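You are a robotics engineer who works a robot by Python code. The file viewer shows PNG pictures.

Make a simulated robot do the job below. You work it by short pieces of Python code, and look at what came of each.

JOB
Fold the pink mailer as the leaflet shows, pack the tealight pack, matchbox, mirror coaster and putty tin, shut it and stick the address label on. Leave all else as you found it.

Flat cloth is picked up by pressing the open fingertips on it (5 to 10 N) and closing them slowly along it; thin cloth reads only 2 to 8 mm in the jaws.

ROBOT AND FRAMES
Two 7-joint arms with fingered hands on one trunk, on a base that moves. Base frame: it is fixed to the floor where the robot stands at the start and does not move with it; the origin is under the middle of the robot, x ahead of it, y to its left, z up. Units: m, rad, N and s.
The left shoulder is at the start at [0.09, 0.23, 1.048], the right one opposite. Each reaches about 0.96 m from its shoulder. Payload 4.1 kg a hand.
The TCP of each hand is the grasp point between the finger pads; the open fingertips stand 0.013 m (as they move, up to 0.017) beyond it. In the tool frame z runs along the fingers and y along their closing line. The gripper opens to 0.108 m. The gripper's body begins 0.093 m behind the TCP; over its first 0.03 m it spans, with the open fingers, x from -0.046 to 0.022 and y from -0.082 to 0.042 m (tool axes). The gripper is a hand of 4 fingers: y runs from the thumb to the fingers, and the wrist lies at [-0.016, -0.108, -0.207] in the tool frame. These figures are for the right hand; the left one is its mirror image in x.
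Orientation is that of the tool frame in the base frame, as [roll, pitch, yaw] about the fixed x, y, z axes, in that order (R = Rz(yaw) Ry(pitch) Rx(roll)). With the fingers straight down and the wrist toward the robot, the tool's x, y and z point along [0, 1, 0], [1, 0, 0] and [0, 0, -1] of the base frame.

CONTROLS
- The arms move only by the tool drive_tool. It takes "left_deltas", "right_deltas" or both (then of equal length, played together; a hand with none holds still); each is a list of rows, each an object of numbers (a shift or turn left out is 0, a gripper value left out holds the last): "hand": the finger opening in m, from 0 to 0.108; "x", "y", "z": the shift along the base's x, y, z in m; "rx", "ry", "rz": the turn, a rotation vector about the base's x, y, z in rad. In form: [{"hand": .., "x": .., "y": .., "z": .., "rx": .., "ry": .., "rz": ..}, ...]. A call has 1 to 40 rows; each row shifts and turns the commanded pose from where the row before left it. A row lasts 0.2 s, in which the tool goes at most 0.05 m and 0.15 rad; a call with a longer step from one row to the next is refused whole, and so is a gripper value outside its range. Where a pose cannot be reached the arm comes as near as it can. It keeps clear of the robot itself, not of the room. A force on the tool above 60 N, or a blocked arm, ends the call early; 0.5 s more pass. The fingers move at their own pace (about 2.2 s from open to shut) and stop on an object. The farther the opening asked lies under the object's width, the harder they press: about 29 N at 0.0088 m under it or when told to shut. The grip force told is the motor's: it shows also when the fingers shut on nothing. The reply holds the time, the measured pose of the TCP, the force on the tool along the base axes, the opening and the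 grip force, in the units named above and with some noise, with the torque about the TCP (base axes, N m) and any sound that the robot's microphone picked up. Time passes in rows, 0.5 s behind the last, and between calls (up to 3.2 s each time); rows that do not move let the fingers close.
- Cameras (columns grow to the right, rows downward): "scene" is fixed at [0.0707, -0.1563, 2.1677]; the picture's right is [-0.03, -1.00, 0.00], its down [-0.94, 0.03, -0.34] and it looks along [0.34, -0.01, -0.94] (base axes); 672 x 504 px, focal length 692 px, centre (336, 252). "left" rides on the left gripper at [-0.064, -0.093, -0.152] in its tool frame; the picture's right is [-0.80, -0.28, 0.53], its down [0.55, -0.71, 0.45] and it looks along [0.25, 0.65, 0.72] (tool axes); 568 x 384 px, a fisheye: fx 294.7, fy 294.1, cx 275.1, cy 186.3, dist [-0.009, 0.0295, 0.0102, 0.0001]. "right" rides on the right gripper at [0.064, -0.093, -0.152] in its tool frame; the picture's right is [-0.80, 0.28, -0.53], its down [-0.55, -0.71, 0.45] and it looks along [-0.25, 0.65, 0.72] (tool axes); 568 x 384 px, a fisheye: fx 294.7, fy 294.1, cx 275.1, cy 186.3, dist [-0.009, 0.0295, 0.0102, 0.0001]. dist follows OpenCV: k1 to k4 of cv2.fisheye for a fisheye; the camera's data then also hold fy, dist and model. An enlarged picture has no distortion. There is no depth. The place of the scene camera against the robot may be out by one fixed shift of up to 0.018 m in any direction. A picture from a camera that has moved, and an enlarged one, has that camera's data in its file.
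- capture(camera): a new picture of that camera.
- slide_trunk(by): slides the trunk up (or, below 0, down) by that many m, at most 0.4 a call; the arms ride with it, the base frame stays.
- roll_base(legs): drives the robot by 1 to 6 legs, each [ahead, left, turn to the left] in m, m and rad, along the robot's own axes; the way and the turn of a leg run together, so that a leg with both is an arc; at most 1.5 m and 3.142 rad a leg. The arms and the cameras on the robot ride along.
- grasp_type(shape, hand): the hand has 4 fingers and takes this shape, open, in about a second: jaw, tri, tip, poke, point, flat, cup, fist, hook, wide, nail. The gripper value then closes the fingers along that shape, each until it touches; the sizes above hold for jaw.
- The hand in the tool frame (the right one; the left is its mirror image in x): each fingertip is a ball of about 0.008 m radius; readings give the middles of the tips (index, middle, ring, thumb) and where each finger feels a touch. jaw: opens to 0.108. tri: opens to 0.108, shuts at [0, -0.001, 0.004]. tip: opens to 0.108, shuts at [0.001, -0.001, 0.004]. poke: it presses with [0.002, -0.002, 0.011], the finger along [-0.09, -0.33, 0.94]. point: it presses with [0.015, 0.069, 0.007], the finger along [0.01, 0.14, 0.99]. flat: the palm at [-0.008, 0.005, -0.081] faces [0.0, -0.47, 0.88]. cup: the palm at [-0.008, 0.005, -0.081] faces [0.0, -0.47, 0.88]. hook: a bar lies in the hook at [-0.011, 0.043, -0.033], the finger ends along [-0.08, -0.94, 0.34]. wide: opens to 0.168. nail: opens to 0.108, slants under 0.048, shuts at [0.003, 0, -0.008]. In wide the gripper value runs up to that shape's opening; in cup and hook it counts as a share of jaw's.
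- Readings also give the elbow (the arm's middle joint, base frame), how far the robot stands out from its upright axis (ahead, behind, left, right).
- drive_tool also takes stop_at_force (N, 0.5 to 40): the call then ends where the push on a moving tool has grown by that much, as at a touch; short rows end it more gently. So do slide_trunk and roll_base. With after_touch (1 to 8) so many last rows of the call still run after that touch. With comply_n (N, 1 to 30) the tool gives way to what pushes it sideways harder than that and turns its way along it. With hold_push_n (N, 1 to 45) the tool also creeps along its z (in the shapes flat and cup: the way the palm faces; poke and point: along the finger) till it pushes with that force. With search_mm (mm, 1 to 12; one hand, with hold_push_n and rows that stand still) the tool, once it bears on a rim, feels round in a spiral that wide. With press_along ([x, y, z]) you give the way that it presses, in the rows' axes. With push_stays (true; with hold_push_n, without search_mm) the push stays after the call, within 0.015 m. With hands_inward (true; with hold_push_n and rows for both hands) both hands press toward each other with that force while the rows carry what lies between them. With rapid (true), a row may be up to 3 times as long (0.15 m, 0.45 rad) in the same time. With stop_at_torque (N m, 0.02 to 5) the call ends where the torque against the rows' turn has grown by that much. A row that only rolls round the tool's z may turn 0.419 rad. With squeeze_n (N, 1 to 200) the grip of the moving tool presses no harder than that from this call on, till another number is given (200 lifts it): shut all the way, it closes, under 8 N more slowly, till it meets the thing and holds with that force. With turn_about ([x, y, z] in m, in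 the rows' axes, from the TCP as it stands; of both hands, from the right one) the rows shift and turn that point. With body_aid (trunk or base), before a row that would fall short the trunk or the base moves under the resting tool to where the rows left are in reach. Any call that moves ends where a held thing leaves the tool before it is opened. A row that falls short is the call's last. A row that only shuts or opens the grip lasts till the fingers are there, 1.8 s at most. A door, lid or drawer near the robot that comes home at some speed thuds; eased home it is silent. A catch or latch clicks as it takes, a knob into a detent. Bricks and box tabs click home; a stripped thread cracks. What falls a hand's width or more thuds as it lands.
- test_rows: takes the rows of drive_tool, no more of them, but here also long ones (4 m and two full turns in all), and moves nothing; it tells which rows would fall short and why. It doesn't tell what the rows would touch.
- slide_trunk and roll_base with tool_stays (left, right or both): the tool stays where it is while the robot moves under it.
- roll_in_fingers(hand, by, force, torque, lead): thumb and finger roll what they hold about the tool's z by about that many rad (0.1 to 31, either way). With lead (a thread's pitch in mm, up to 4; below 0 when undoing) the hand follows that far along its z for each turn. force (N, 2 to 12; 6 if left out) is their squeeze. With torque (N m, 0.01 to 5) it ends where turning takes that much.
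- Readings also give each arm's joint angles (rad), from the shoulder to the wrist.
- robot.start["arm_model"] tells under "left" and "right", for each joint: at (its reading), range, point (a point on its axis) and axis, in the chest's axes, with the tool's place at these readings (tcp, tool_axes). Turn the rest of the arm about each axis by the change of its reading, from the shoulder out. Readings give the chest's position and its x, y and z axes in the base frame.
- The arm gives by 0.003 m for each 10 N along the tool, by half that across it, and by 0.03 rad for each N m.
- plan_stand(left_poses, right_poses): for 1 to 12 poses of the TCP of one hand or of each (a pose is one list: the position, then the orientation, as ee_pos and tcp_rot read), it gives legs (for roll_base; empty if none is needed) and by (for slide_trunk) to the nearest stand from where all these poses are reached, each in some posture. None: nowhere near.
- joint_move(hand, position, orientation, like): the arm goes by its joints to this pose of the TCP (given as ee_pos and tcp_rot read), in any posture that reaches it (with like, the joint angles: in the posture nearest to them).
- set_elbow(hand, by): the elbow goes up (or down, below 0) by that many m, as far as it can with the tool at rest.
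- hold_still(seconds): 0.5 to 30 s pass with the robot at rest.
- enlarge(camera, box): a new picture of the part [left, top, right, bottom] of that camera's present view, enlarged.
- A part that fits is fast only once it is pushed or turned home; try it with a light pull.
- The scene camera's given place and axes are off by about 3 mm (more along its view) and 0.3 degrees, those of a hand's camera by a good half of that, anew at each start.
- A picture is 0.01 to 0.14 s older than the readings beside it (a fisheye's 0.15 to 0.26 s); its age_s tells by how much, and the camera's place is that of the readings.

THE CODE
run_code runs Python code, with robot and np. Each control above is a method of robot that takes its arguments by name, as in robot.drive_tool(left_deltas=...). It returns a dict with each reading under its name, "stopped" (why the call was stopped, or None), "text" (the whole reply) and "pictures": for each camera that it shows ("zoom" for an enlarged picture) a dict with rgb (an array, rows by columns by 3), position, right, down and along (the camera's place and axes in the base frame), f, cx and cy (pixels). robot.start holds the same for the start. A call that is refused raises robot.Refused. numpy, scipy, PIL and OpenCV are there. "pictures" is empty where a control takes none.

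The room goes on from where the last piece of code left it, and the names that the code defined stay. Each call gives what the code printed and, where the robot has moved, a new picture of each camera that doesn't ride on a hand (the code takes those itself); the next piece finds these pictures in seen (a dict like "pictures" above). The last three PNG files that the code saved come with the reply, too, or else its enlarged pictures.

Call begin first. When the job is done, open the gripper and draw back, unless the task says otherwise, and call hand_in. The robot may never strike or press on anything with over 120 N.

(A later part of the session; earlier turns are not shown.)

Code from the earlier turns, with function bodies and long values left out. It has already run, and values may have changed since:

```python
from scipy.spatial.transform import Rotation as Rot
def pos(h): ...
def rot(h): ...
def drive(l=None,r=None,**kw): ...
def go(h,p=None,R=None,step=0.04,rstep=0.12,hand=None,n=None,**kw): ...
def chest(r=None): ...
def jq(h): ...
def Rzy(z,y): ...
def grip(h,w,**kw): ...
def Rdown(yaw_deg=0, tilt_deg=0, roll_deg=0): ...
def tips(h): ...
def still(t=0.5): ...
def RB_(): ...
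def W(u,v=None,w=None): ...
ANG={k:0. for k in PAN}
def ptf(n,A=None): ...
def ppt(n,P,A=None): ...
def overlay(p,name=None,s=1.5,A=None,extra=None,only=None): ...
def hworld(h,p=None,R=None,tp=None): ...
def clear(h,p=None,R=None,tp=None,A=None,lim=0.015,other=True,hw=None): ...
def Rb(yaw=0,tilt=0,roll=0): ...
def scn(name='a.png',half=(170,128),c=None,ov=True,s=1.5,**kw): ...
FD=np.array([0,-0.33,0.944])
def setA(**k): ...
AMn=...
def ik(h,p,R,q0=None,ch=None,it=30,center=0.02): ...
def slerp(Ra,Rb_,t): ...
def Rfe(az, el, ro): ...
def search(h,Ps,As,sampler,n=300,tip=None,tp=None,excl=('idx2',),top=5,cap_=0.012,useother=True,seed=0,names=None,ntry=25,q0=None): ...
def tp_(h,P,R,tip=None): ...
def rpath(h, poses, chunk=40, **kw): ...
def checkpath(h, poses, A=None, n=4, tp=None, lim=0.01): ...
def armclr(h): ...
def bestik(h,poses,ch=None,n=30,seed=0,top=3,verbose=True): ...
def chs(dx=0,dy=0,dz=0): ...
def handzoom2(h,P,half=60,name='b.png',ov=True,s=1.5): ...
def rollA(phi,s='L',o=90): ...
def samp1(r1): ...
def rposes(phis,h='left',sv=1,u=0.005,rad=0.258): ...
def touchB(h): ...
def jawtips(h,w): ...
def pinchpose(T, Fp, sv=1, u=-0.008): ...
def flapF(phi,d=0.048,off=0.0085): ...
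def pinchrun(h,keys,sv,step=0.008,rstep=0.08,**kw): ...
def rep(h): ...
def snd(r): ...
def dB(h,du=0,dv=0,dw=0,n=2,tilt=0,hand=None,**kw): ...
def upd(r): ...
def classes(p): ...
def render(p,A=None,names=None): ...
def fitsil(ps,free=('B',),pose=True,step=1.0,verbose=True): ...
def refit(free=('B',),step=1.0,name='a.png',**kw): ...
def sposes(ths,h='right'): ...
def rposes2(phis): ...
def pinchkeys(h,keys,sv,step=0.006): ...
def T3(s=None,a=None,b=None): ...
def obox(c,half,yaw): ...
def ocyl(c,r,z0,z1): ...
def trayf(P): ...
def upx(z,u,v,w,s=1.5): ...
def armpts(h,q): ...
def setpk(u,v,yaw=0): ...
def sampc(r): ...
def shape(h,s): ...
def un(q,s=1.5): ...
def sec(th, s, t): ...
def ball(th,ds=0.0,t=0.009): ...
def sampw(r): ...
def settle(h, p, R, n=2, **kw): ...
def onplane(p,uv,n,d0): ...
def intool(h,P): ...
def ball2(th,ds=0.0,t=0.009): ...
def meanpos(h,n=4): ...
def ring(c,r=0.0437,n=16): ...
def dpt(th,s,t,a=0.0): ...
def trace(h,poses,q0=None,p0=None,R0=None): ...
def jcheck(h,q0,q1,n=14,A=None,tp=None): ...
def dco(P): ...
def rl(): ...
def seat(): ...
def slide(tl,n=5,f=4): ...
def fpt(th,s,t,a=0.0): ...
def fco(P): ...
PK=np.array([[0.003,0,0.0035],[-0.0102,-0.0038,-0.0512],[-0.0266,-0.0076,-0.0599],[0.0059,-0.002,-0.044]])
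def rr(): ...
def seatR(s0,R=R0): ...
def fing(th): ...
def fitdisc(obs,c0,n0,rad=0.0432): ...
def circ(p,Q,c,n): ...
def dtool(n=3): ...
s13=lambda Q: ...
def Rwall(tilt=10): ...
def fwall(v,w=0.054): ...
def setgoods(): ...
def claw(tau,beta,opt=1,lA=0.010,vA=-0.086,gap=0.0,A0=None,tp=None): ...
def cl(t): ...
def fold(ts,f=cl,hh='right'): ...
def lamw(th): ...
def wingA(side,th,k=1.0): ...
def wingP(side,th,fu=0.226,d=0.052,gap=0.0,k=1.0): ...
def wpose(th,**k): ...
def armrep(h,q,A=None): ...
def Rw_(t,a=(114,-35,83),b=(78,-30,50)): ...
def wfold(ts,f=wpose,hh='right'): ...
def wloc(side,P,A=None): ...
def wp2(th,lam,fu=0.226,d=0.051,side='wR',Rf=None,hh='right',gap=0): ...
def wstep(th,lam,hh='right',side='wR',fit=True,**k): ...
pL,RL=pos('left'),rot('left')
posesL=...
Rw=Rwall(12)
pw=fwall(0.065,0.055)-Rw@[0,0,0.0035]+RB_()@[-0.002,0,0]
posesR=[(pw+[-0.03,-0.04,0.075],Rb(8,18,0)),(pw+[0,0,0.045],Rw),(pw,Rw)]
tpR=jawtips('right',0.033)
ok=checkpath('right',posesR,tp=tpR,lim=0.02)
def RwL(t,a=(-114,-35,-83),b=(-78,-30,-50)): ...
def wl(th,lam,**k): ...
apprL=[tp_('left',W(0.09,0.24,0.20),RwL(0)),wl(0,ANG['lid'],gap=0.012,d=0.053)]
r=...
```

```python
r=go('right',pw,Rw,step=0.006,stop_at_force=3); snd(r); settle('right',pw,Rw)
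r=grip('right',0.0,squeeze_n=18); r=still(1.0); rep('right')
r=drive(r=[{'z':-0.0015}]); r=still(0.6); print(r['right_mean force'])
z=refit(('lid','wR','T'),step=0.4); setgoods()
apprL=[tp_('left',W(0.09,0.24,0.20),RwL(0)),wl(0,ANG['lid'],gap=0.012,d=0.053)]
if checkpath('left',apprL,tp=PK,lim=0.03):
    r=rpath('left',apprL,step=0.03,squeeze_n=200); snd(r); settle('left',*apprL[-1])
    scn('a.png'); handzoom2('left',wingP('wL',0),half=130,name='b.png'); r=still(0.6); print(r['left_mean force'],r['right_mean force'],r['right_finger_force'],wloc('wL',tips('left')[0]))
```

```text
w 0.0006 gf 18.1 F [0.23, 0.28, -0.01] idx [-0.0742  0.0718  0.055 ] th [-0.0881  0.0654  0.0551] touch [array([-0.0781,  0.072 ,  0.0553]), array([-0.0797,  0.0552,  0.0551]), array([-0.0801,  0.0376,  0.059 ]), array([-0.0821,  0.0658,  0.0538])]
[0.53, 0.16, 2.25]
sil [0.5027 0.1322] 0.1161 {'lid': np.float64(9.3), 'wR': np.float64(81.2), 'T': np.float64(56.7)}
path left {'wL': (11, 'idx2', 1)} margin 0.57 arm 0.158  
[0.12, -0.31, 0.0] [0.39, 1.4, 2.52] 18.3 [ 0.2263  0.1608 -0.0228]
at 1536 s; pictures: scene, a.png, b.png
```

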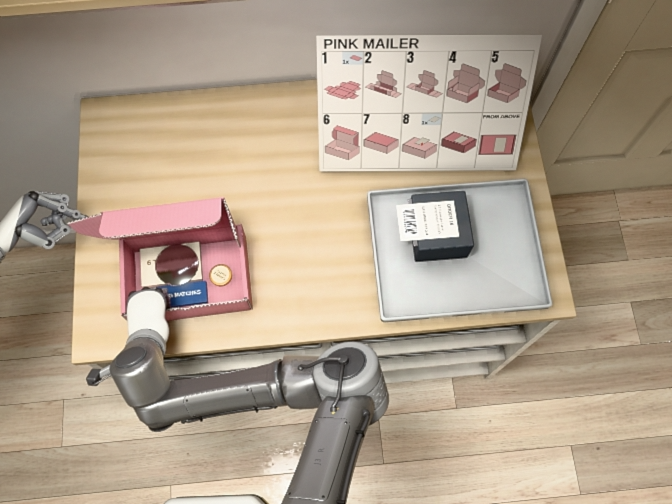

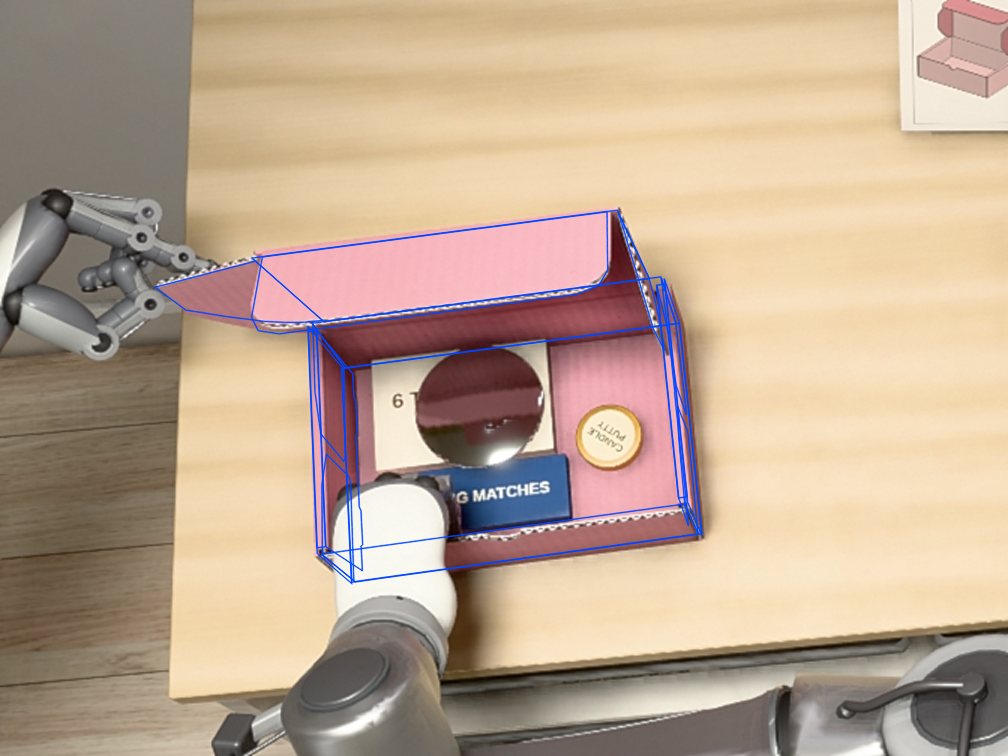

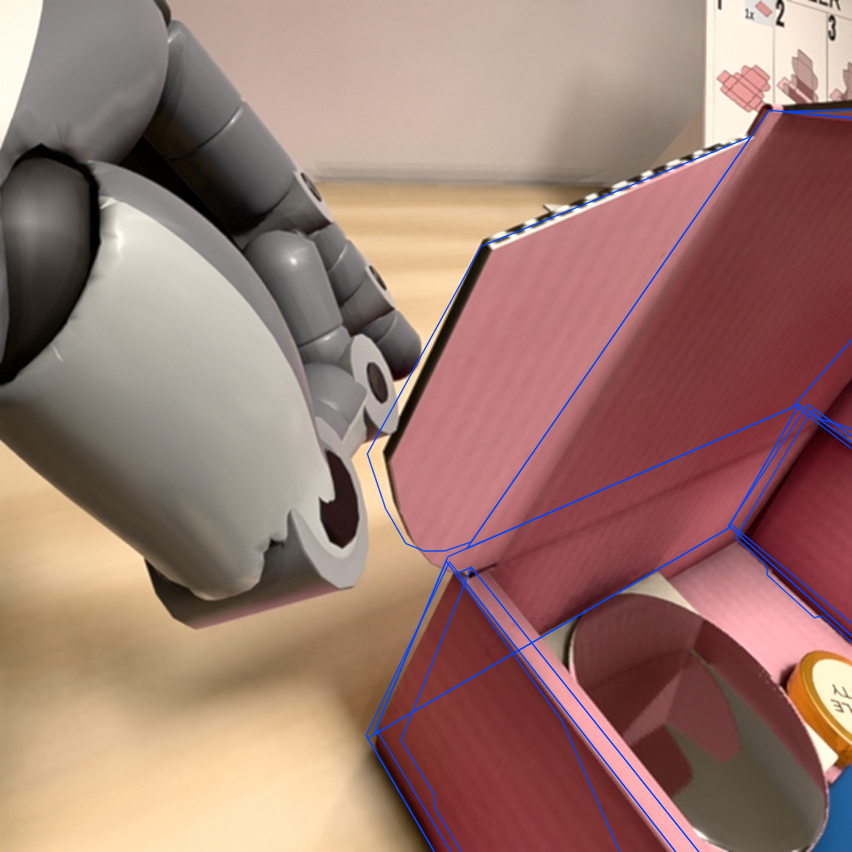

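```python
def lstep(th,lam,**k): return wstep(th,lam,hh='left',side='wL',Rf=RwL,**k)
r=rpath('left',[wl(0,ANG['lid'],d=0.051,fu=0.225)],step=0.004)
for th,lam in [(8,16),(16,22),(24,25),(33,25)]: z=lstep(th,lam,d=0.051,fu=0.225)
overlay(z,'a.png'); handzoom2('left',wingP('wL',40),half=150,name='b.png'); print(touchB('left'))
```

```text
sil [0.5015 0.1322] 0.1143 {'lid': np.float64(13.4), 'wL': np.float64(9.4)}
(8, 16) FR [0.61, 0.51, 2.63] FL [0.93, 0.7, 0.34] tip [ 0.2251  0.1574 -0.009 ]
sil [0.501  0.1322] 0.1165 {'lid': np.float64(18.5), 'wL': np.float64(17.3)}
(16, 22) FR [-0.9, 0.01, 2.91] FL [2.28, 0.03, 0.11] tip [ 0.2252  0.1597 -0.0079]
sil [0.4993 0.1315] 0.131 {'lid': np.float64(20.8), 'wL': np.float64(28.5)}
(24, 25) FR [-1.0, 0.02, 3.36] FL [1.9, 1.38, 1.18] tip [ 0.2241  0.1649 -0.0054]
sil [0.5018 0.132 ] 0.1256 {'lid': np.float64(21.3), 'wL': np.float64(36.7)}
(33, 25) FR [-1.97, -0.33, 2.9] FL [1.51, 0.89, 0.47] tip [ 0.2254  0.1691 -0.0018]
[array([0.0193, 0.1561, 0.1325]), None, None, None]
at 1545 s; pictures: scene, a.png, b.png
```

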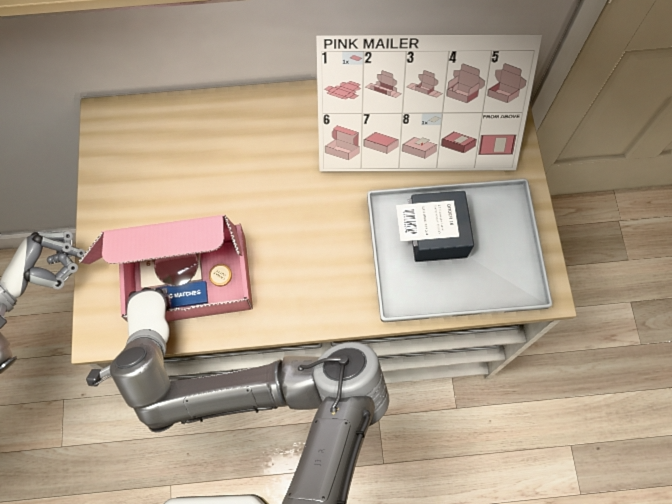

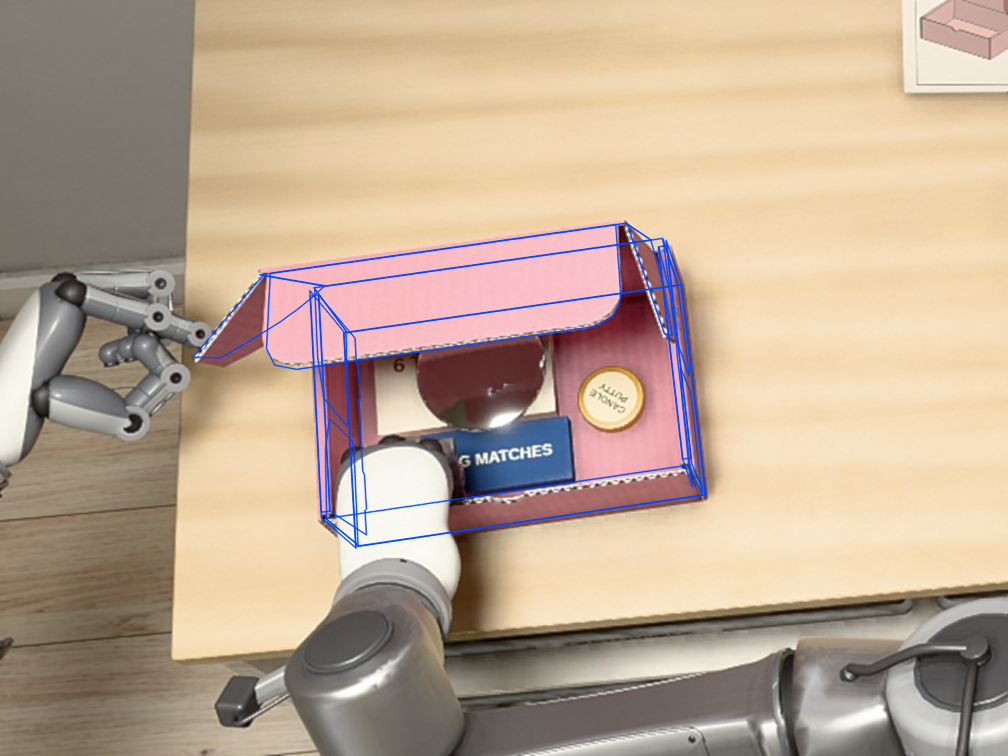

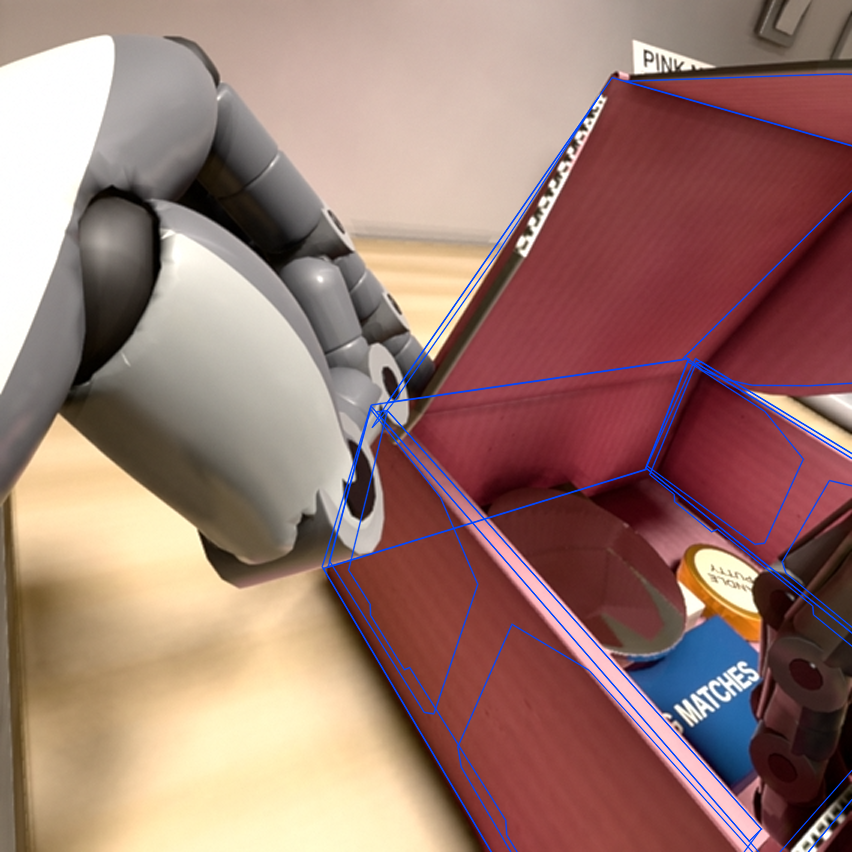

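```python
def wfromtip(side,hh,z0=-0.0088):
    P=tips(hh)[0]; best=min(np.arange(0,140,0.5),key=lambda t:abs(wloc(side,P,setA(**{side:t}))[2]-z0)+ (1 if abs(wloc(side,P,setA(**{side:t}))[1])<0.12 else 0))
    ANG[side]=float(best); return best,wloc(side,P)
print(wfromtip('wL','left'))
def lstep(th,lam,**k):
    r=rpath('left',[wl(th,lam,**k)],step=0.004,rstep=0.06); snd(r); r=still(0.6)
    ANG.update(wL=th,lid=lam)
    z=scn(name=None,c=W(0.01,0,0.05)); fitsil(z,('lid',),pose=True,step=0.5,verbose=False); w=wfromtip('wL','left'); fitsil(z,('lid',),pose=True,step=0.3); w=wfromtip('wL','left'); setgoods()
    print((th,lam),'FR',r['right_mean force'],'FL',r['left_mean force'],w); return z
for th,lam,d in [(52,19,0.055),(63,17,0.053)]: z=lstep(th,lam,d=d,fu=0.227)
overlay(z,'a.png'); handzoom2('left',wingP('wL',60),half=150,name='b.png'); print(touchB('left'))
```

```text
(np.float64(43.5), array([ 0.2254,  0.1685, -0.009 ]))
sil [0.502  0.1319] 0.122 {'lid': np.float64(16.7)}
(52, 19) FR [-0.94, -1.17, 1.81] FL [0.2, 1.81, 0.76] (np.float64(55.5), array([ 0.2264,  0.1681, -0.0089]))
sil [0.5016 0.1313] 0.1166 {'lid': np.float64(13.9)}
(63, 17) FR [0.28, -1.06, 1.8] FL [-0.2, 1.89, 0.32] (np.float64(64.0), array([ 0.2237,  0.1635, -0.009 ]))
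[array([0.018 , 0.1345, 0.136 ]), None, None, None]
at 1549 s; pictures: scene, a.png, b.png
```

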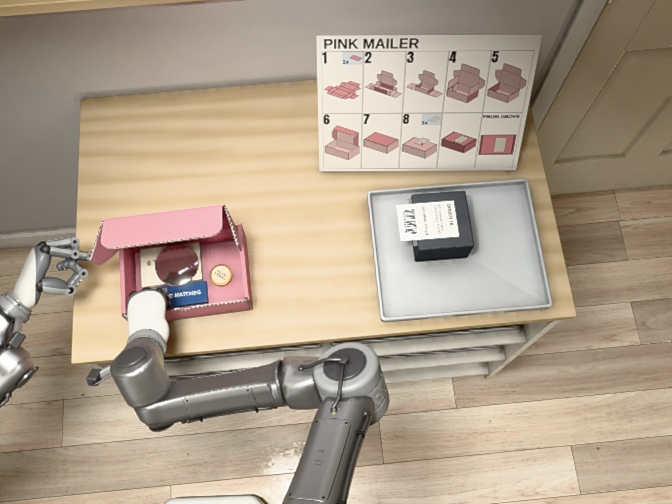

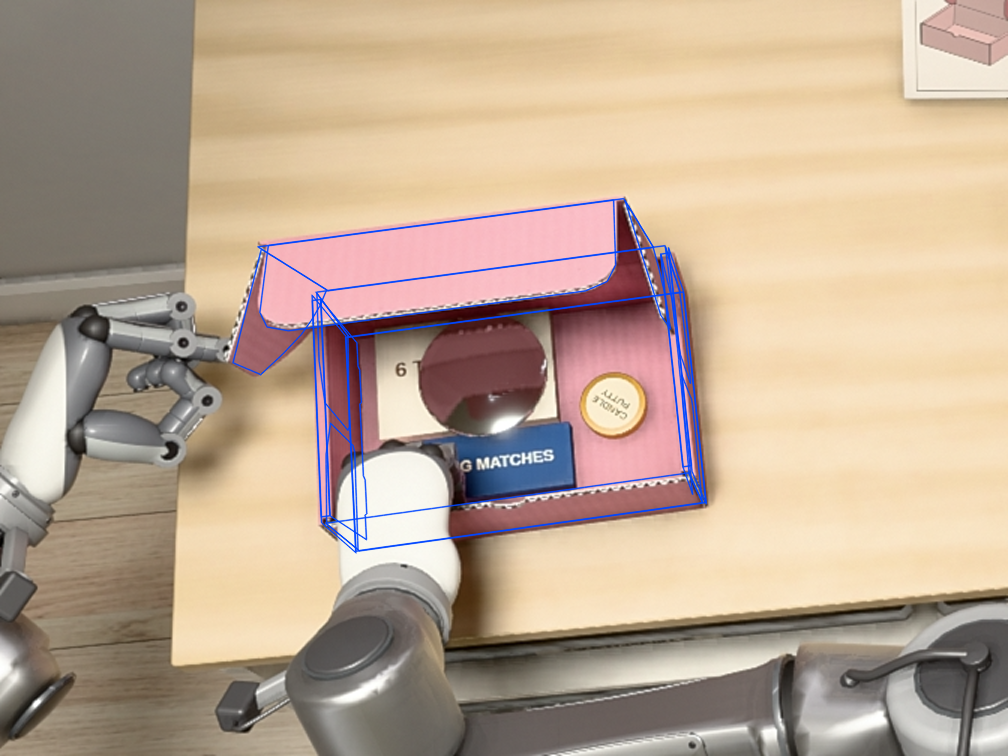

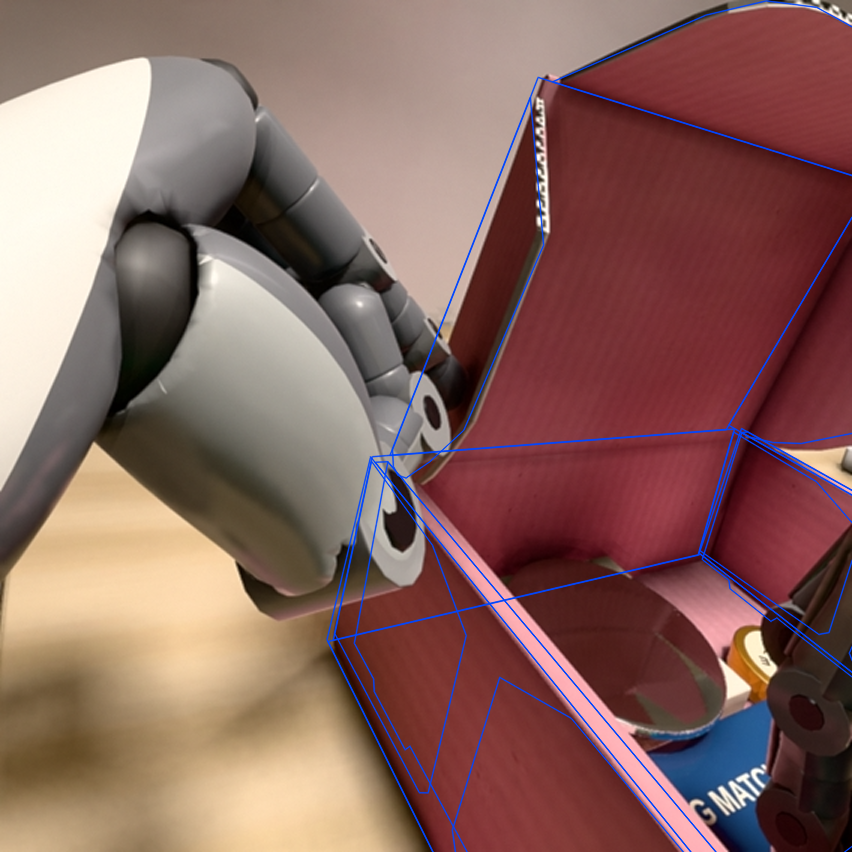

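```python
for th,lam,d in [(75,13,0.053),(85,11,0.053),(91,10,0.053)]: z=lstep(th,lam,d=d,fu=0.228)
overlay(z,'a.png'); handzoom2('left',wingP('wL',80),half=150,name='b.png'); print(touchB('left'))
```

```text
sil [0.5033 0.1308] 0.1079 {'lid': np.float64(13.2)}
(75, 13) FR [0.19, -1.25, 2.48] FL [0.61, 1.86, -0.36] (np.float64(74.0), array([ 0.2273,  0.164 , -0.0086]))
sil [0.5002 0.1287] 0.0826 {'lid': np.float64(10.1)}
(85, 11) FR [0.69, -1.06, 1.71] FL [0.72, 1.87, -0.17] (np.float64(83.0), array([ 0.2244,  0.1615, -0.0086]))
sil [0.5003 0.1287] 0.0825 {'lid': np.float64(11.0)}
(91, 10) FR [0.56, -1.02, 2.07] FL [0.2, 1.75, -0.06] (np.float64(92.5), array([ 0.2281,  0.1626, -0.009 ]))
[array([0.0184, 0.1058, 0.1432]), None, None, None]
at 1554 s; pictures: scene, a.png, b.png
```

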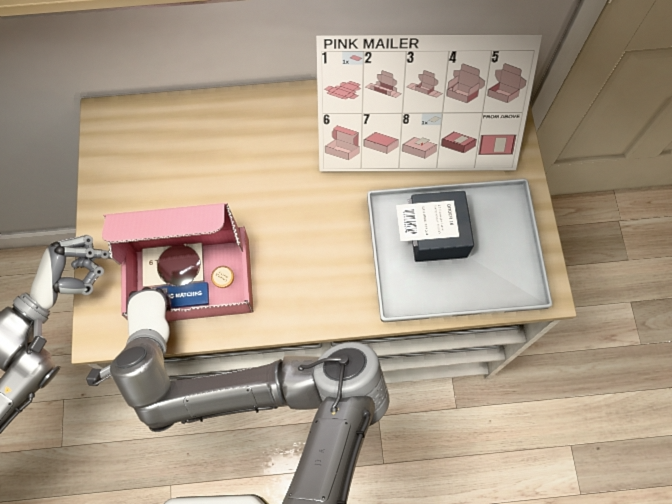

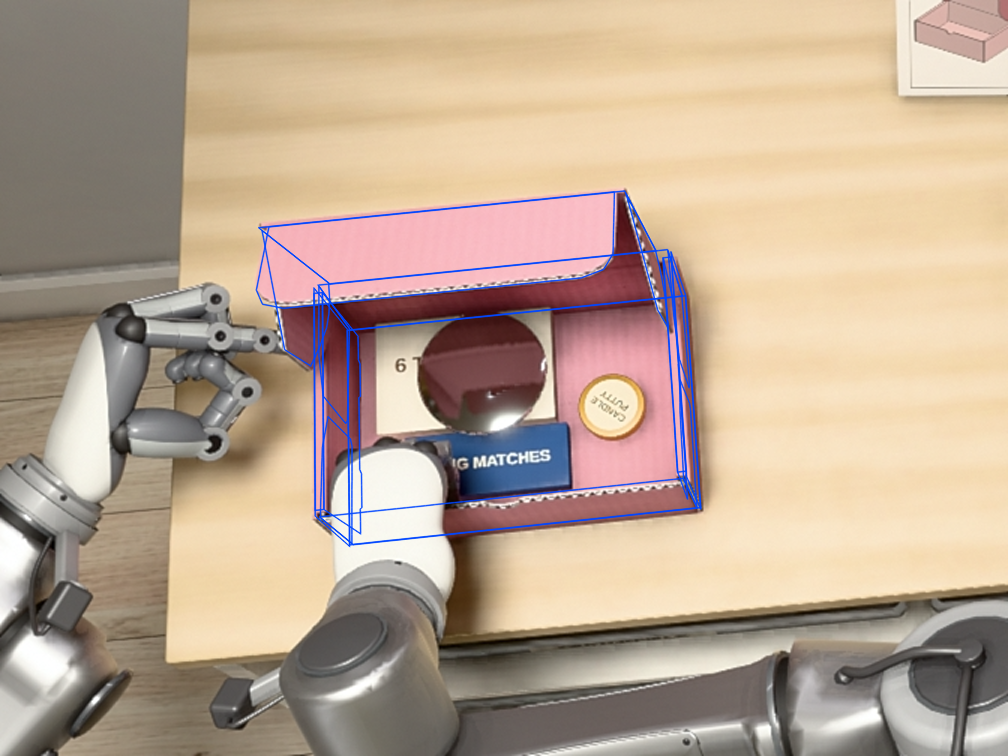

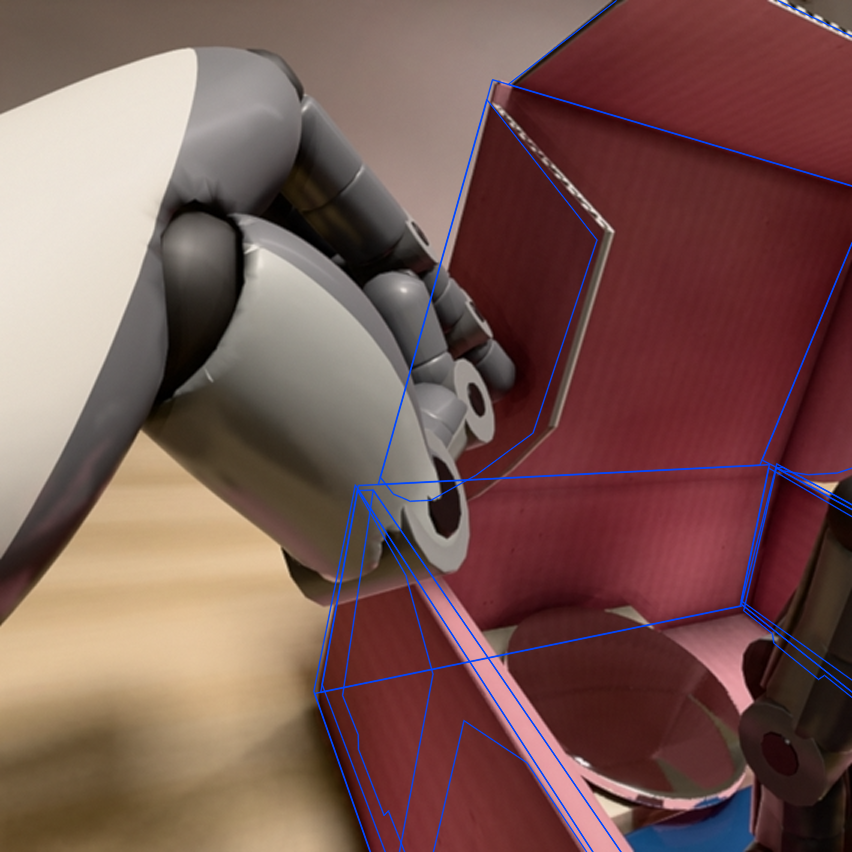

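```python
r=rpath('left',[wl(t,11,d=0.053,fu=0.228) for t in (80,68,55,42)]+[wl(42,11,d=0.053,fu=0.228,gap=0.02)],step=0.008); snd(r)
r=drive(r=[{'z':0.001}]); r=grip('right',0.033); r=still(0.6); print(r['right_mean force'],touchB('right'))
ANG['wL']=60
pR,RR=pos('right'),rot('right')
posesR=[(pR+[0,0,0.045],RR),(pR+[-0.035,-0.05,0.07],Rb(8,20,0)),(np.array([0.39,-0.08,1.0]),Rdown(40,35,0))]
if checkpath('right',posesR,tp=jawtips('right',0.033),lim=0.03):
    r=rpath('right',posesR[:1],step=0.015); snd(r); r=rpath('right',posesR[1:]); snd(r)
    shape('right','poke'); drive(r=[{'x':0}],squeeze_n=200)
    z=refit(('lid','wR','wL','T'),step=0.5); setgoods()
    handzoom2('left',W(0.06,0.11,0.085),half=50,name='b.png')
```

```text
[0.05, 0.22, 0.22] []
path right {'F': (14, 'th2', 0), 'sL': (29, 'idx2', 0), 'iL': (29, 'idx2', 0)} margin 0.22 arm 0.171  
sil [0.5002 0.1287] 0.0821 {'lid': np.float64(10.8), 'wR': np.float64(81.7), 'wL': np.float64(63.4), 'T': np.float64(55.0)}
at 1566 s; pictures: scene, a.png, b.png
```

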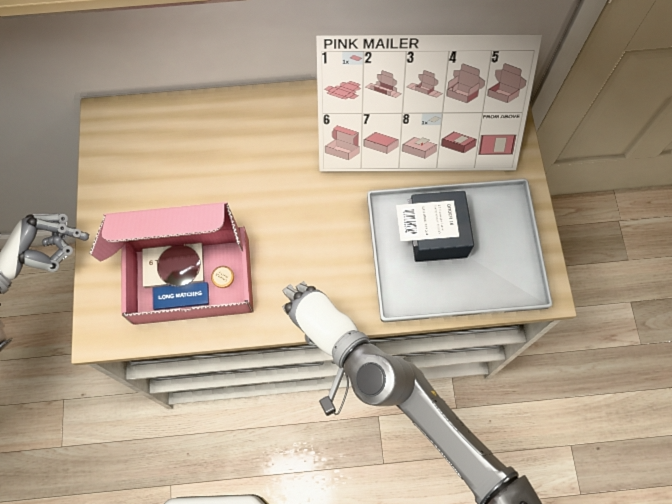

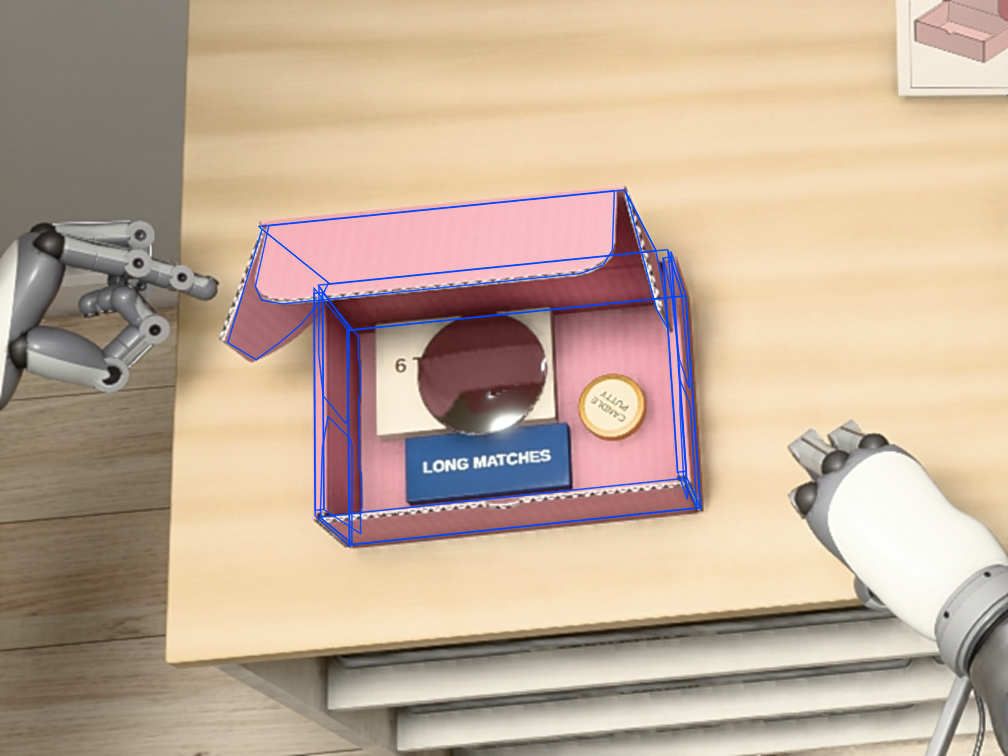

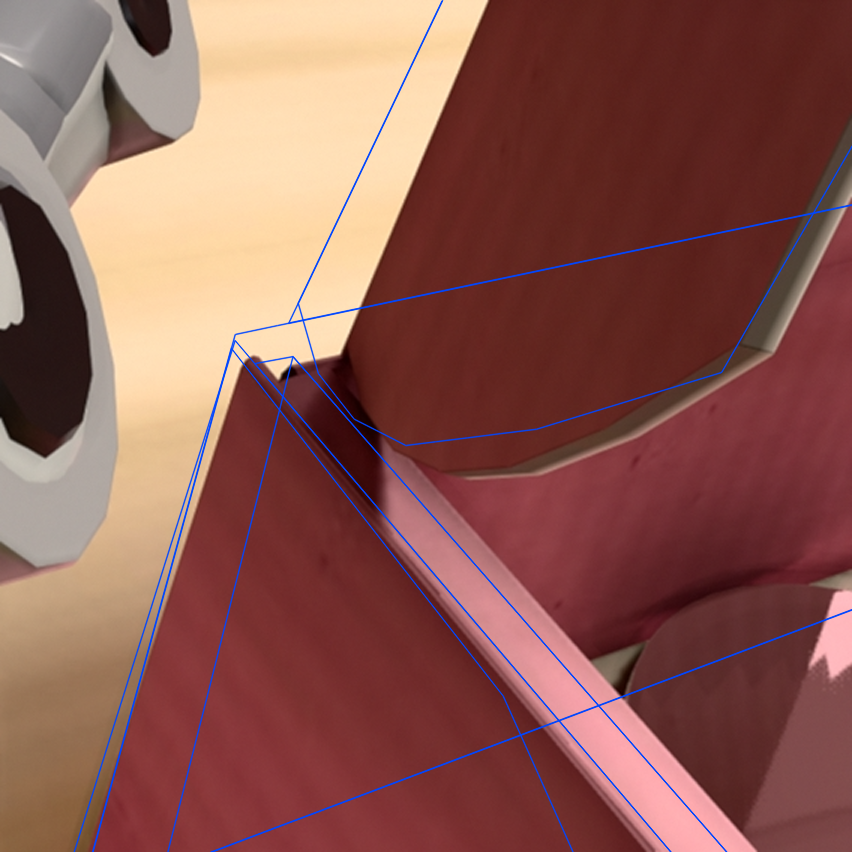

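```python
TH={'right':110,'left':96}; SIDE={'right':'wR','left':'wL'}
def s1A(lam,thR=None,thL=None): return setA(lid=lam,wR=thR or TH['right'],wL=thL or TH['left'])
def s1P(h,lam,th=None,s=0.116,d=0.033,gap=0.0):
    A=s1A(lam); 
    if th is not None: A[SIDE[h]]=th
    sg=-1 if h=='right' else 1
    return ppt(SIDE[h],[0.1546+s,sg*(0.1078+d),-0.0087-gap],A)
def nin(h,lam,th=None):
    A=s1A(lam)
    if th is not None: A[SIDE[h]]=th
    return RB_()@ptf(SIDE[h],A)[0][:,2]
DORS=np.array([0,1.,0])-FD*FD[1]; DORS/=np.linalg.norm(DORS); print(FD,DORS)
lams=[10,25,40,55,66]
def padsamp(h):
    sg=1 if h=='right' else -1
    def s(rs):
        while True:
            a=np.array([sg*rs.uniform(25,100),rs.uniform(-60,25),sg*rs.uniform(0,170)]); R=Rfe(*a)
            if all(-0.80<nin(h,l)@(R@DORS)<-0.42 and nin(h,l)@(R@FD)>0.45 for l in (10,40,66)): return a,(lambda t:R)
    return s
S1={}
for h in ('right','left'):
    print(h); S1[h]=search(h,[s1P(h,l) for l in lams],[s1A(l) for l in lams],padsamp(h),n=300,tp=PK,top=6,useother=False)
```

```text
[ 0.    -0.33   0.944] [0.    0.944 0.33 ]
right
clear -0.001 margin 0.34 arm 0.109 True [ 43. -10. 128.] [ 0.4   0.09 -0.35  1.9  -0.27 -1.44  2.38]
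clear -0.000 margin 0.29 arm 0.099 True [ 40. -12.  91.] [ 0.19 -0.09 -0.25  1.7  -0.94 -0.69  2.26]
clear -0.000 margin 0.25 arm 0.105 True [ 35.  -1. 133.] [ 0.36 -0.09 -0.24  1.86 -0.42 -1.35  2.46]
clear -0.001 margin 0.26 arm 0.099 True [ 33.  -6. 128.] [ 0.37 -0.09 -0.28  1.82 -0.53 -1.37  2.44]
clear -0.001 margin 0.21 arm 0.109 True [ 51. -28. 134.] [ 0.63  0.39 -0.57  1.9   0.13 -1.78  2.48]
clear -0.001 margin 0.20 arm 0.112 True [ 43. -14. 149.] [ 0.57  0.19 -0.34  1.89  0.1  -1.8   2.62]
left
clear 0.003 margin 0.33 arm 0.119 True [ -68.  -20. -128.] [ 0.46 -0.07 -0.34  1.88 -0.24 -1.54  2.01]
clear 0.002 margin 0.32 arm 0.118 True [ -66.  -24. -110.] [ 0.35 -0.08 -0.39  1.87 -0.44 -1.25  1.86]
clear 0.003 margin 0.24 arm 0.119 True [ -80.  -32. -135.] [ 0.6   0.07 -0.4   1.85 -0.02 -1.76  1.95]
clear 0.002 margin 0.26 arm 0.119 True [-61. -22. -97.] [ 0.24 -0.14 -0.36  1.81 -0.63 -0.92  1.83]
clear 0.002 margin 0.21 arm 0.120 True [ -61.  -12. -104.] [ 0.21 -0.19 -0.33  1.81 -0.61 -0.89  1.98]
clear 0.004 margin 0.10 arm 0.088 True [-45. -26. -68.] [ 0.13 -0.3  -0.18  1.6  -1.47 -0.4   2.14]
at 1566 s; pictures: none, as the robot has not moved
```

```python
TH['right']=108
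def clr2(h,p,R,A,tp=PK,lim=0.025,ex=('idx2',)):
    P,r,nm=hworld(h,p,R,tp); k=~np.isin(nm,ex); return clear(h,A=A,lim=lim,other=False,hw=(P[k],r[k],nm[k]))
for h,a in [('right',(48,-15,100)),('right',(52,-25,110)),('right',(48,-20,90)),('left',(-62,-18,-100)),('left',(-62,-25,-95))]:
    R=Rfe(*a); print(h,a,'pad',[round(float(nin(h,l)@(R@DORS)),2) for l in (10,35,62)])
    for l in (10,35,50,62): print('   ',l,clr2(h,*tp_(h,s1P(h,l),R),s1A(l)))
    q=trace(h,[tp_(h,s1P(h,l),R) for l in (10,62)])
```

```text
right (48, -15, 100) pad [-0.45, -0.5, -0.59]
    10 {'wR': (14, 'idx1')}
    35 {'wR': (12, 'idx1'), 'T': (15, 'th0')}
    50 {'wR': (11, 'idx1'), 'T': (-5, 'th0')}
    62 {'F': (12, 'ring1'), 'eFR': (13, 'ring1'), 'oR': (9, 'ring1'), 'sR': (11, 'ring1'), 'iR': (16, 'ring1'), 'wR': (10, 'idx1'), 'T': (-10, 'th1')}
[0.536 0.025 1.009] [ 0.24 -0.01 -0.27  1.84 -0.53 -0.9   1.99] err 0.000 mg 0.39
[0.468 0.019 0.928] [-0.01 -0.02 -0.32  1.84 -0.68 -0.69  2.11] err 0.000 mg 0.38
right (52, -25, 110) pad [-0.47, -0.54, -0.64]
    10 {'wR': (13, 'idx1')}
    35 {'wR': (11, 'idx1'), 'T': (-3, 'th0')}
    50 {'wR': (10, 'idx1'), 'T': (-10, 'th1')}
    62 {'F': (23, 'ring1'), 'eFR': (24, 'ring1'), 'oR': (21, 'ring1'), 'sR': (21, 'ring1'), 'lid': (24, 'th2'), 'wR': (9, 'idx1'), 'T': (-8, 'th1')}
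[0.536 0.025 1.01 ] [ 0.36  0.1  -0.34  1.9  -0.34 -1.29  1.94] err 0.000 mg 0.43
[0.468 0.019 0.929] [ 0.1   0.07 -0.39  1.95 -0.46 -1.11  1.97] err 0.000 mg 0.47
right (48, -20, 90) pad [-0.41, -0.44, -0.52]
    10 {'wR': (12, 'th1')}
    35 {'wR': (11, 'idx1'), 'T': (24, 'th0')}
    50 {'wR': (10, 'idx1'), 'T': (4, 'th0')}
    62 {'F': (16, 'ring1'), 'eFR': (16, 'ring1'), 'oR': (13, 'ring1'), 'sR': (14, 'ring1'), 'iR': (19, 'ring1'), 'wR': (9, 'idx1'), 'T': (-10, 'th0')}
[0.537 0.024 1.009] [ 0.22  0.02 -0.28  1.81 -0.61 -0.77  1.92] err 0.000 mg 0.42
[0.469 0.019 0.928] [-0.03 -0.02 -0.3   1.79 -0.8  -0.54  2.05] err 0.000 mg 0.38
left (-62, -18, -100) pad [-0.42, -0.44, -0.48]
    10 {'wL': (12, 'th1')}
    35 {'wL': (14, 'idx1')}
    50 {'wL': (14, 'idx1'), 'T': (9, 'th0')}
    62 {'oL': (23, 'idx1'), 'sL': (23, 'idx1'), 'wL': (14, 'idx1'), 'T': (4, 'th0')}
[0.519 0.245 1.009] [ 0.25 -0.09 -0.39  1.82 -0.6  -0.95  1.95] err 0.000 mg 0.31
[0.451 0.24  0.929] [ 0.02 -0.03 -0.52  1.81 -0.79 -0.8   2.18] err 0.000 mg 0.35
left (-62, -25, -95) pad [-0.41, -0.43, -0.46]
    10 {'wL': (13, 'th1')}
    35 {'wL': (14, 'idx1')}
    50 {'wL': (14, 'idx1'), 'T': (10, 'th0')}
    62 {'sL': (25, 'idx1'), 'wL': (13, 'idx1'), 'T': (3, 'th0')}
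[0.519 0.245 1.01 ] [ 0.26 -0.06 -0.42  1.82 -0.61 -0.98  1.85] err 0.000 mg 0.34
[0.451 0.24  0.929] [ 0.05  0.02 -0.56  1.82 -0.81 -0.85  2.1 ] err 0.000 mg 0.39
at 1566 s; pictures: none, as the robot has not moved
```

```python
TH.update(right=101,left=96); SD={'right':dict(s=0.119,d=0.025),'left':dict(s=0.116,d=0.033)}
def s1P(h,lam,th=None,gap=0.0,s=None,d=None):
    A=s1A(lam); s=s or SD[h]['s']; d=d or SD[h]['d']
    if th is not None: A[SIDE[h]]=th
    sg=-1 if h=='right' else 1
    return ppt(SIDE[h],[0.1546+s,sg*(0.1078+d),-0.0087-gap],A)
def Rpad(h,lam,phi,al=28,side=0):
    # pad on the wing: the hand lies in direction phi (0 = toward the robot, 90 = up), finger 'al' deg off the wing's normal
    n=nin(h,lam); e=RB_()@np.array([-np.cos(np.radians(phi)),0,np.sin(np.radians(phi))]); e=e-n*(e@n); e/=np.linalg.norm(e)
    a=np.radians(al); f=n*np.cos(a)-e*np.sin(a); d=-n*np.sin(a)-e*np.cos(a)
    R=Rzy(f,d)@Rzy(FD,[0,1,0]).T
    return Rot.from_rotvec(d*np.radians(side)).as_matrix()@R
rg=AMn['right'][5]
for h in ('right','left'):
    print(h)
    for l in (10,40,64):
        out=[]
        for phi in (-20,0,20,40,60,80):
            R=Rpad(h,l,phi); p,_=tp_(h,s1P(h,l),R); c=clr2(h,p,R,s1A(l),ex=('idx2',),lim=0.03); c.pop(SIDE[h],None)
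            k=min(c,key=lambda k:c[k][0]) if c else None
            q=jq(h); pS,RS=pos(h),rot(h)
            for t in (0.25,0.5,0.75,1): q,ep,er=ik(h,pS+(p-pS)*t,slerp(RS,R,t),q)
            rg=AMn[h][5]; out.append('%d:%s mg%.2f%s'%(phi,'' if k is None else '%s %d %s'%(k,*c[k]),np.minimum(q-rg[:,0],rg[:,1]-q).min(),'' if ep<0.002 and er<0.02 else '!'))
        print(' ',l,' | '.join(out))
```

```text
right
  10 -20:oR 18 wrist mg0.13 | 0: mg0.25 | 20: mg0.59 | 40:T 13 th0 mg0.56 | 60:T 1 th1 mg0.32 | 80:T 6 th1 mg0.29
  40 -20:oR 24 ring2 mg0.15 | 0:T 25 th1 mg0.25 | 20:T 4 th0 mg0.55 | 40:T 3 th1 mg0.45 | 60:T 8 th1 mg0.32 | 80:lid 8 th1 mg0.26
  64 -20:oR 5 ring1 mg0.23 | 0:T 2 th0 mg0.29 | 20:T 4 th1 mg0.57 | 40:T 8 th1 mg0.46 | 60:lid 7 th1 mg0.38 | 80:lid 9 th1 mg0.33
left
  10 -20:oL 26 wrist mg0.03 | 0: mg0.03! | 20: mg0.18 | 40:T 28 th0 mg0.27 | 60:T 8 th0 mg0.13 | 80:T 4 th1 mg0.03
  40 -20: mg0.07 | 0: mg0.03! | 20:T 16 th0 mg0.15 | 40:T 5 th1 mg0.26 | 60:T 6 th1 mg0.18 | 80:T 9 th1 mg0.03
  64 -20:F -8 th1 mg0.19 | 0:oL 6 th2 mg0.03! | 20:T 4 th1 mg0.08 | 40:T 6 th1 mg0.26 | 60:T 9 th1 mg0.30 | 80:lid 5 th1 mg0.03
at 1566 s; pictures: none, as the robot has not moved
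```

```python
pl=tp_('left',W(0.03,0.27,0.19),Rpad('left',10,30))
print(checkpath('left',[(pos('left')+[0,0.04,0.0],rot('left')),pl],tp=PK,lim=0.04))
r=rpath('left',[(pos('left')+[0,0.04,0.0],rot('left')),pl]); snd(r)
print(clear('left',pos('left')+[0,-0.06,0],rot('left'),tp=PK,lim=0.06),clear('right',pos('right')+[0,-0.06,0],rot('right'),tp=PK,lim=0.06))
r=upd(robot.roll_base(legs=[[0,-0.055,0]])); print(r['stopped'],r['robot x, y, heading']); still(0.5)
def phi_(l): return np.interp(l,[10,64],[28,42])
def s1pose(h,lam,th=None,gap=0.0): return tp_(h,s1P(h,lam,th,gap),Rpad(h,lam,phi_(lam)))
for h in ('right','left'):
    for l in (10,25,40,55,64): print(h,l,clr2(h,*s1pose(h,l),s1A(l),lim=0.02))
    trace(h,[s1pose(h,l) for l in (10,35,64)])
```

```text
path left {} margin 0.46 arm 0.172  
True
{} {}
None [-0.1751, 0.1181, 0.002]
right 10 {'wR': (14, 'idx1')}
right 25 {'wR': (14, 'idx1'), 'T': (6, 'th0')}
right 40 {'wR': (14, 'idx1'), 'T': (1, 'th1')}
right 55 {'wR': (14, 'idx1'), 'T': (7, 'th1')}
right 64 {'lid': (14, 'th1'), 'wR': (14, 'idx1'), 'T': (9, 'th1')}
[0.544 0.02  1.014] [ 0.36 -0.01 -0.32  1.85 -0.31 -1.19  2.08] err 0.000 mg 0.39
[0.5   0.016 0.986] [ 0.27  0.01 -0.33  1.98 -0.19 -1.28  2.07] err 0.000 mg 0.40
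[0.469 0.013 0.934] [ 0.18  0.06 -0.32  2.01 -0.   -1.28  2.03] err 0.000 mg 0.43
left 10 {'wL': (13, 'th1')}
left 25 {'wL': (14, 'idx1'), 'T': (20, 'th0')}
left 40 {'wL': (14, 'idx1'), 'T': (5, 'th0')}
left 55 {'wL': (14, 'idx1'), 'T': (5, 'th1')}
left 64 {'oL': (19, 'idx1'), 'sL': (18, 'idx1'), 'wL': (14, 'idx1'), 'T': (7, 'th1')}
[0.519 0.244 1.01 ] [ 0.29 -0.01 -0.33  1.92 -0.39 -1.21  2.1 ] err 0.000 mg 0.39
[0.476 0.241 0.979] [ 0.2  -0.01 -0.36  2.02 -0.32 -1.3   2.09] err 0.000 mg 0.39
[0.449 0.239 0.926] [ 0.13  0.01 -0.37  2.02 -0.2  -1.32  2.08] err 0.000 mg 0.40
at 1572 s; pictures: scene
```

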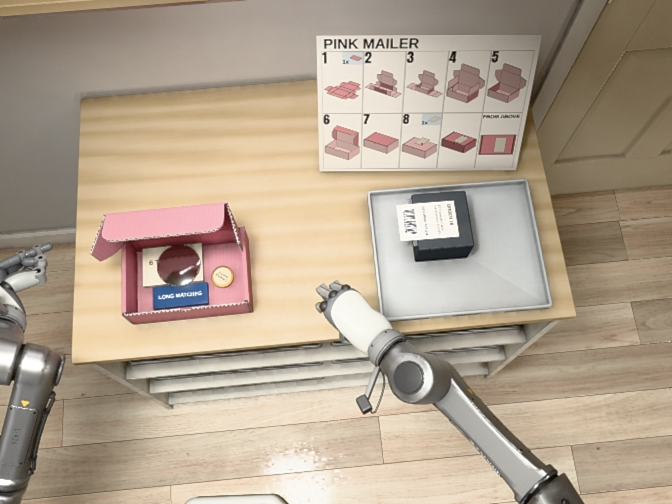

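```python
z=refit(('lid','wR','wL','T'),step=0.4,name=None); setgoods()
L0=ANG['lid']
rdy={h:s1pose(h,L0,ANG[SIDE[h]],gap=0.014) for h in ('left','right')}
pre={'right':[(rdy['right'][0]+RB_()@[-0.04,-0.08,0.0],rdy['right'][1]),rdy['right']],'left':[(rdy['left'][0]+RB_()@[0,0.04,0.0],rdy['left'][1]),rdy['left']]}
oks=[checkpath(h,pre[h],tp=PK,lim=0.03) for h in pre]; trace('right',pre['right'])
print(clr2('left',*s1pose('left',L0,63),setA(wL=63)),clr2('left',*s1pose('left',L0,80),setA(wL=80)))
if all(oks):
    for h in pre:
        r=rpath(h,pre[h],step=0.03); snd(r); settle(h,*rdy[h])
    scn('a.png'); handzoom2('left',W(0.03,0.11,0.12),half=130,name='b.png'); handzoom2('right',W(0.03,-0.11,0.12),half=130,name='c.png')
```

```text
sil [0.5003 0.1287] 0.0821 {'lid': np.float64(10.8), 'wR': np.float64(81.8), 'wL': np.float64(64.3), 'T': np.float64(55.0)}
path right {'lid': (25, 'idx2', 1), 'wR': (12, 'idx2', 1)} margin 0.42 arm 0.135  
path left {'wL': (9, 'th1', 1)} margin 0.45 arm 0.142  
[ 0.516 -0.085  1.014] [ 0.26  0.14 -0.19  2.03 -0.1  -1.21  1.96] err 0.000 mg 0.42
[ 0.549 -0.002  1.014] [ 0.36  0.01 -0.28  1.86 -0.26 -1.18  2.04] err 0.000 mg 0.42
{'wL': (7, 'idx1')} {'wL': (10, 'th1')}
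at 1584 s; pictures: scene, a.png, b.png, c.png
```

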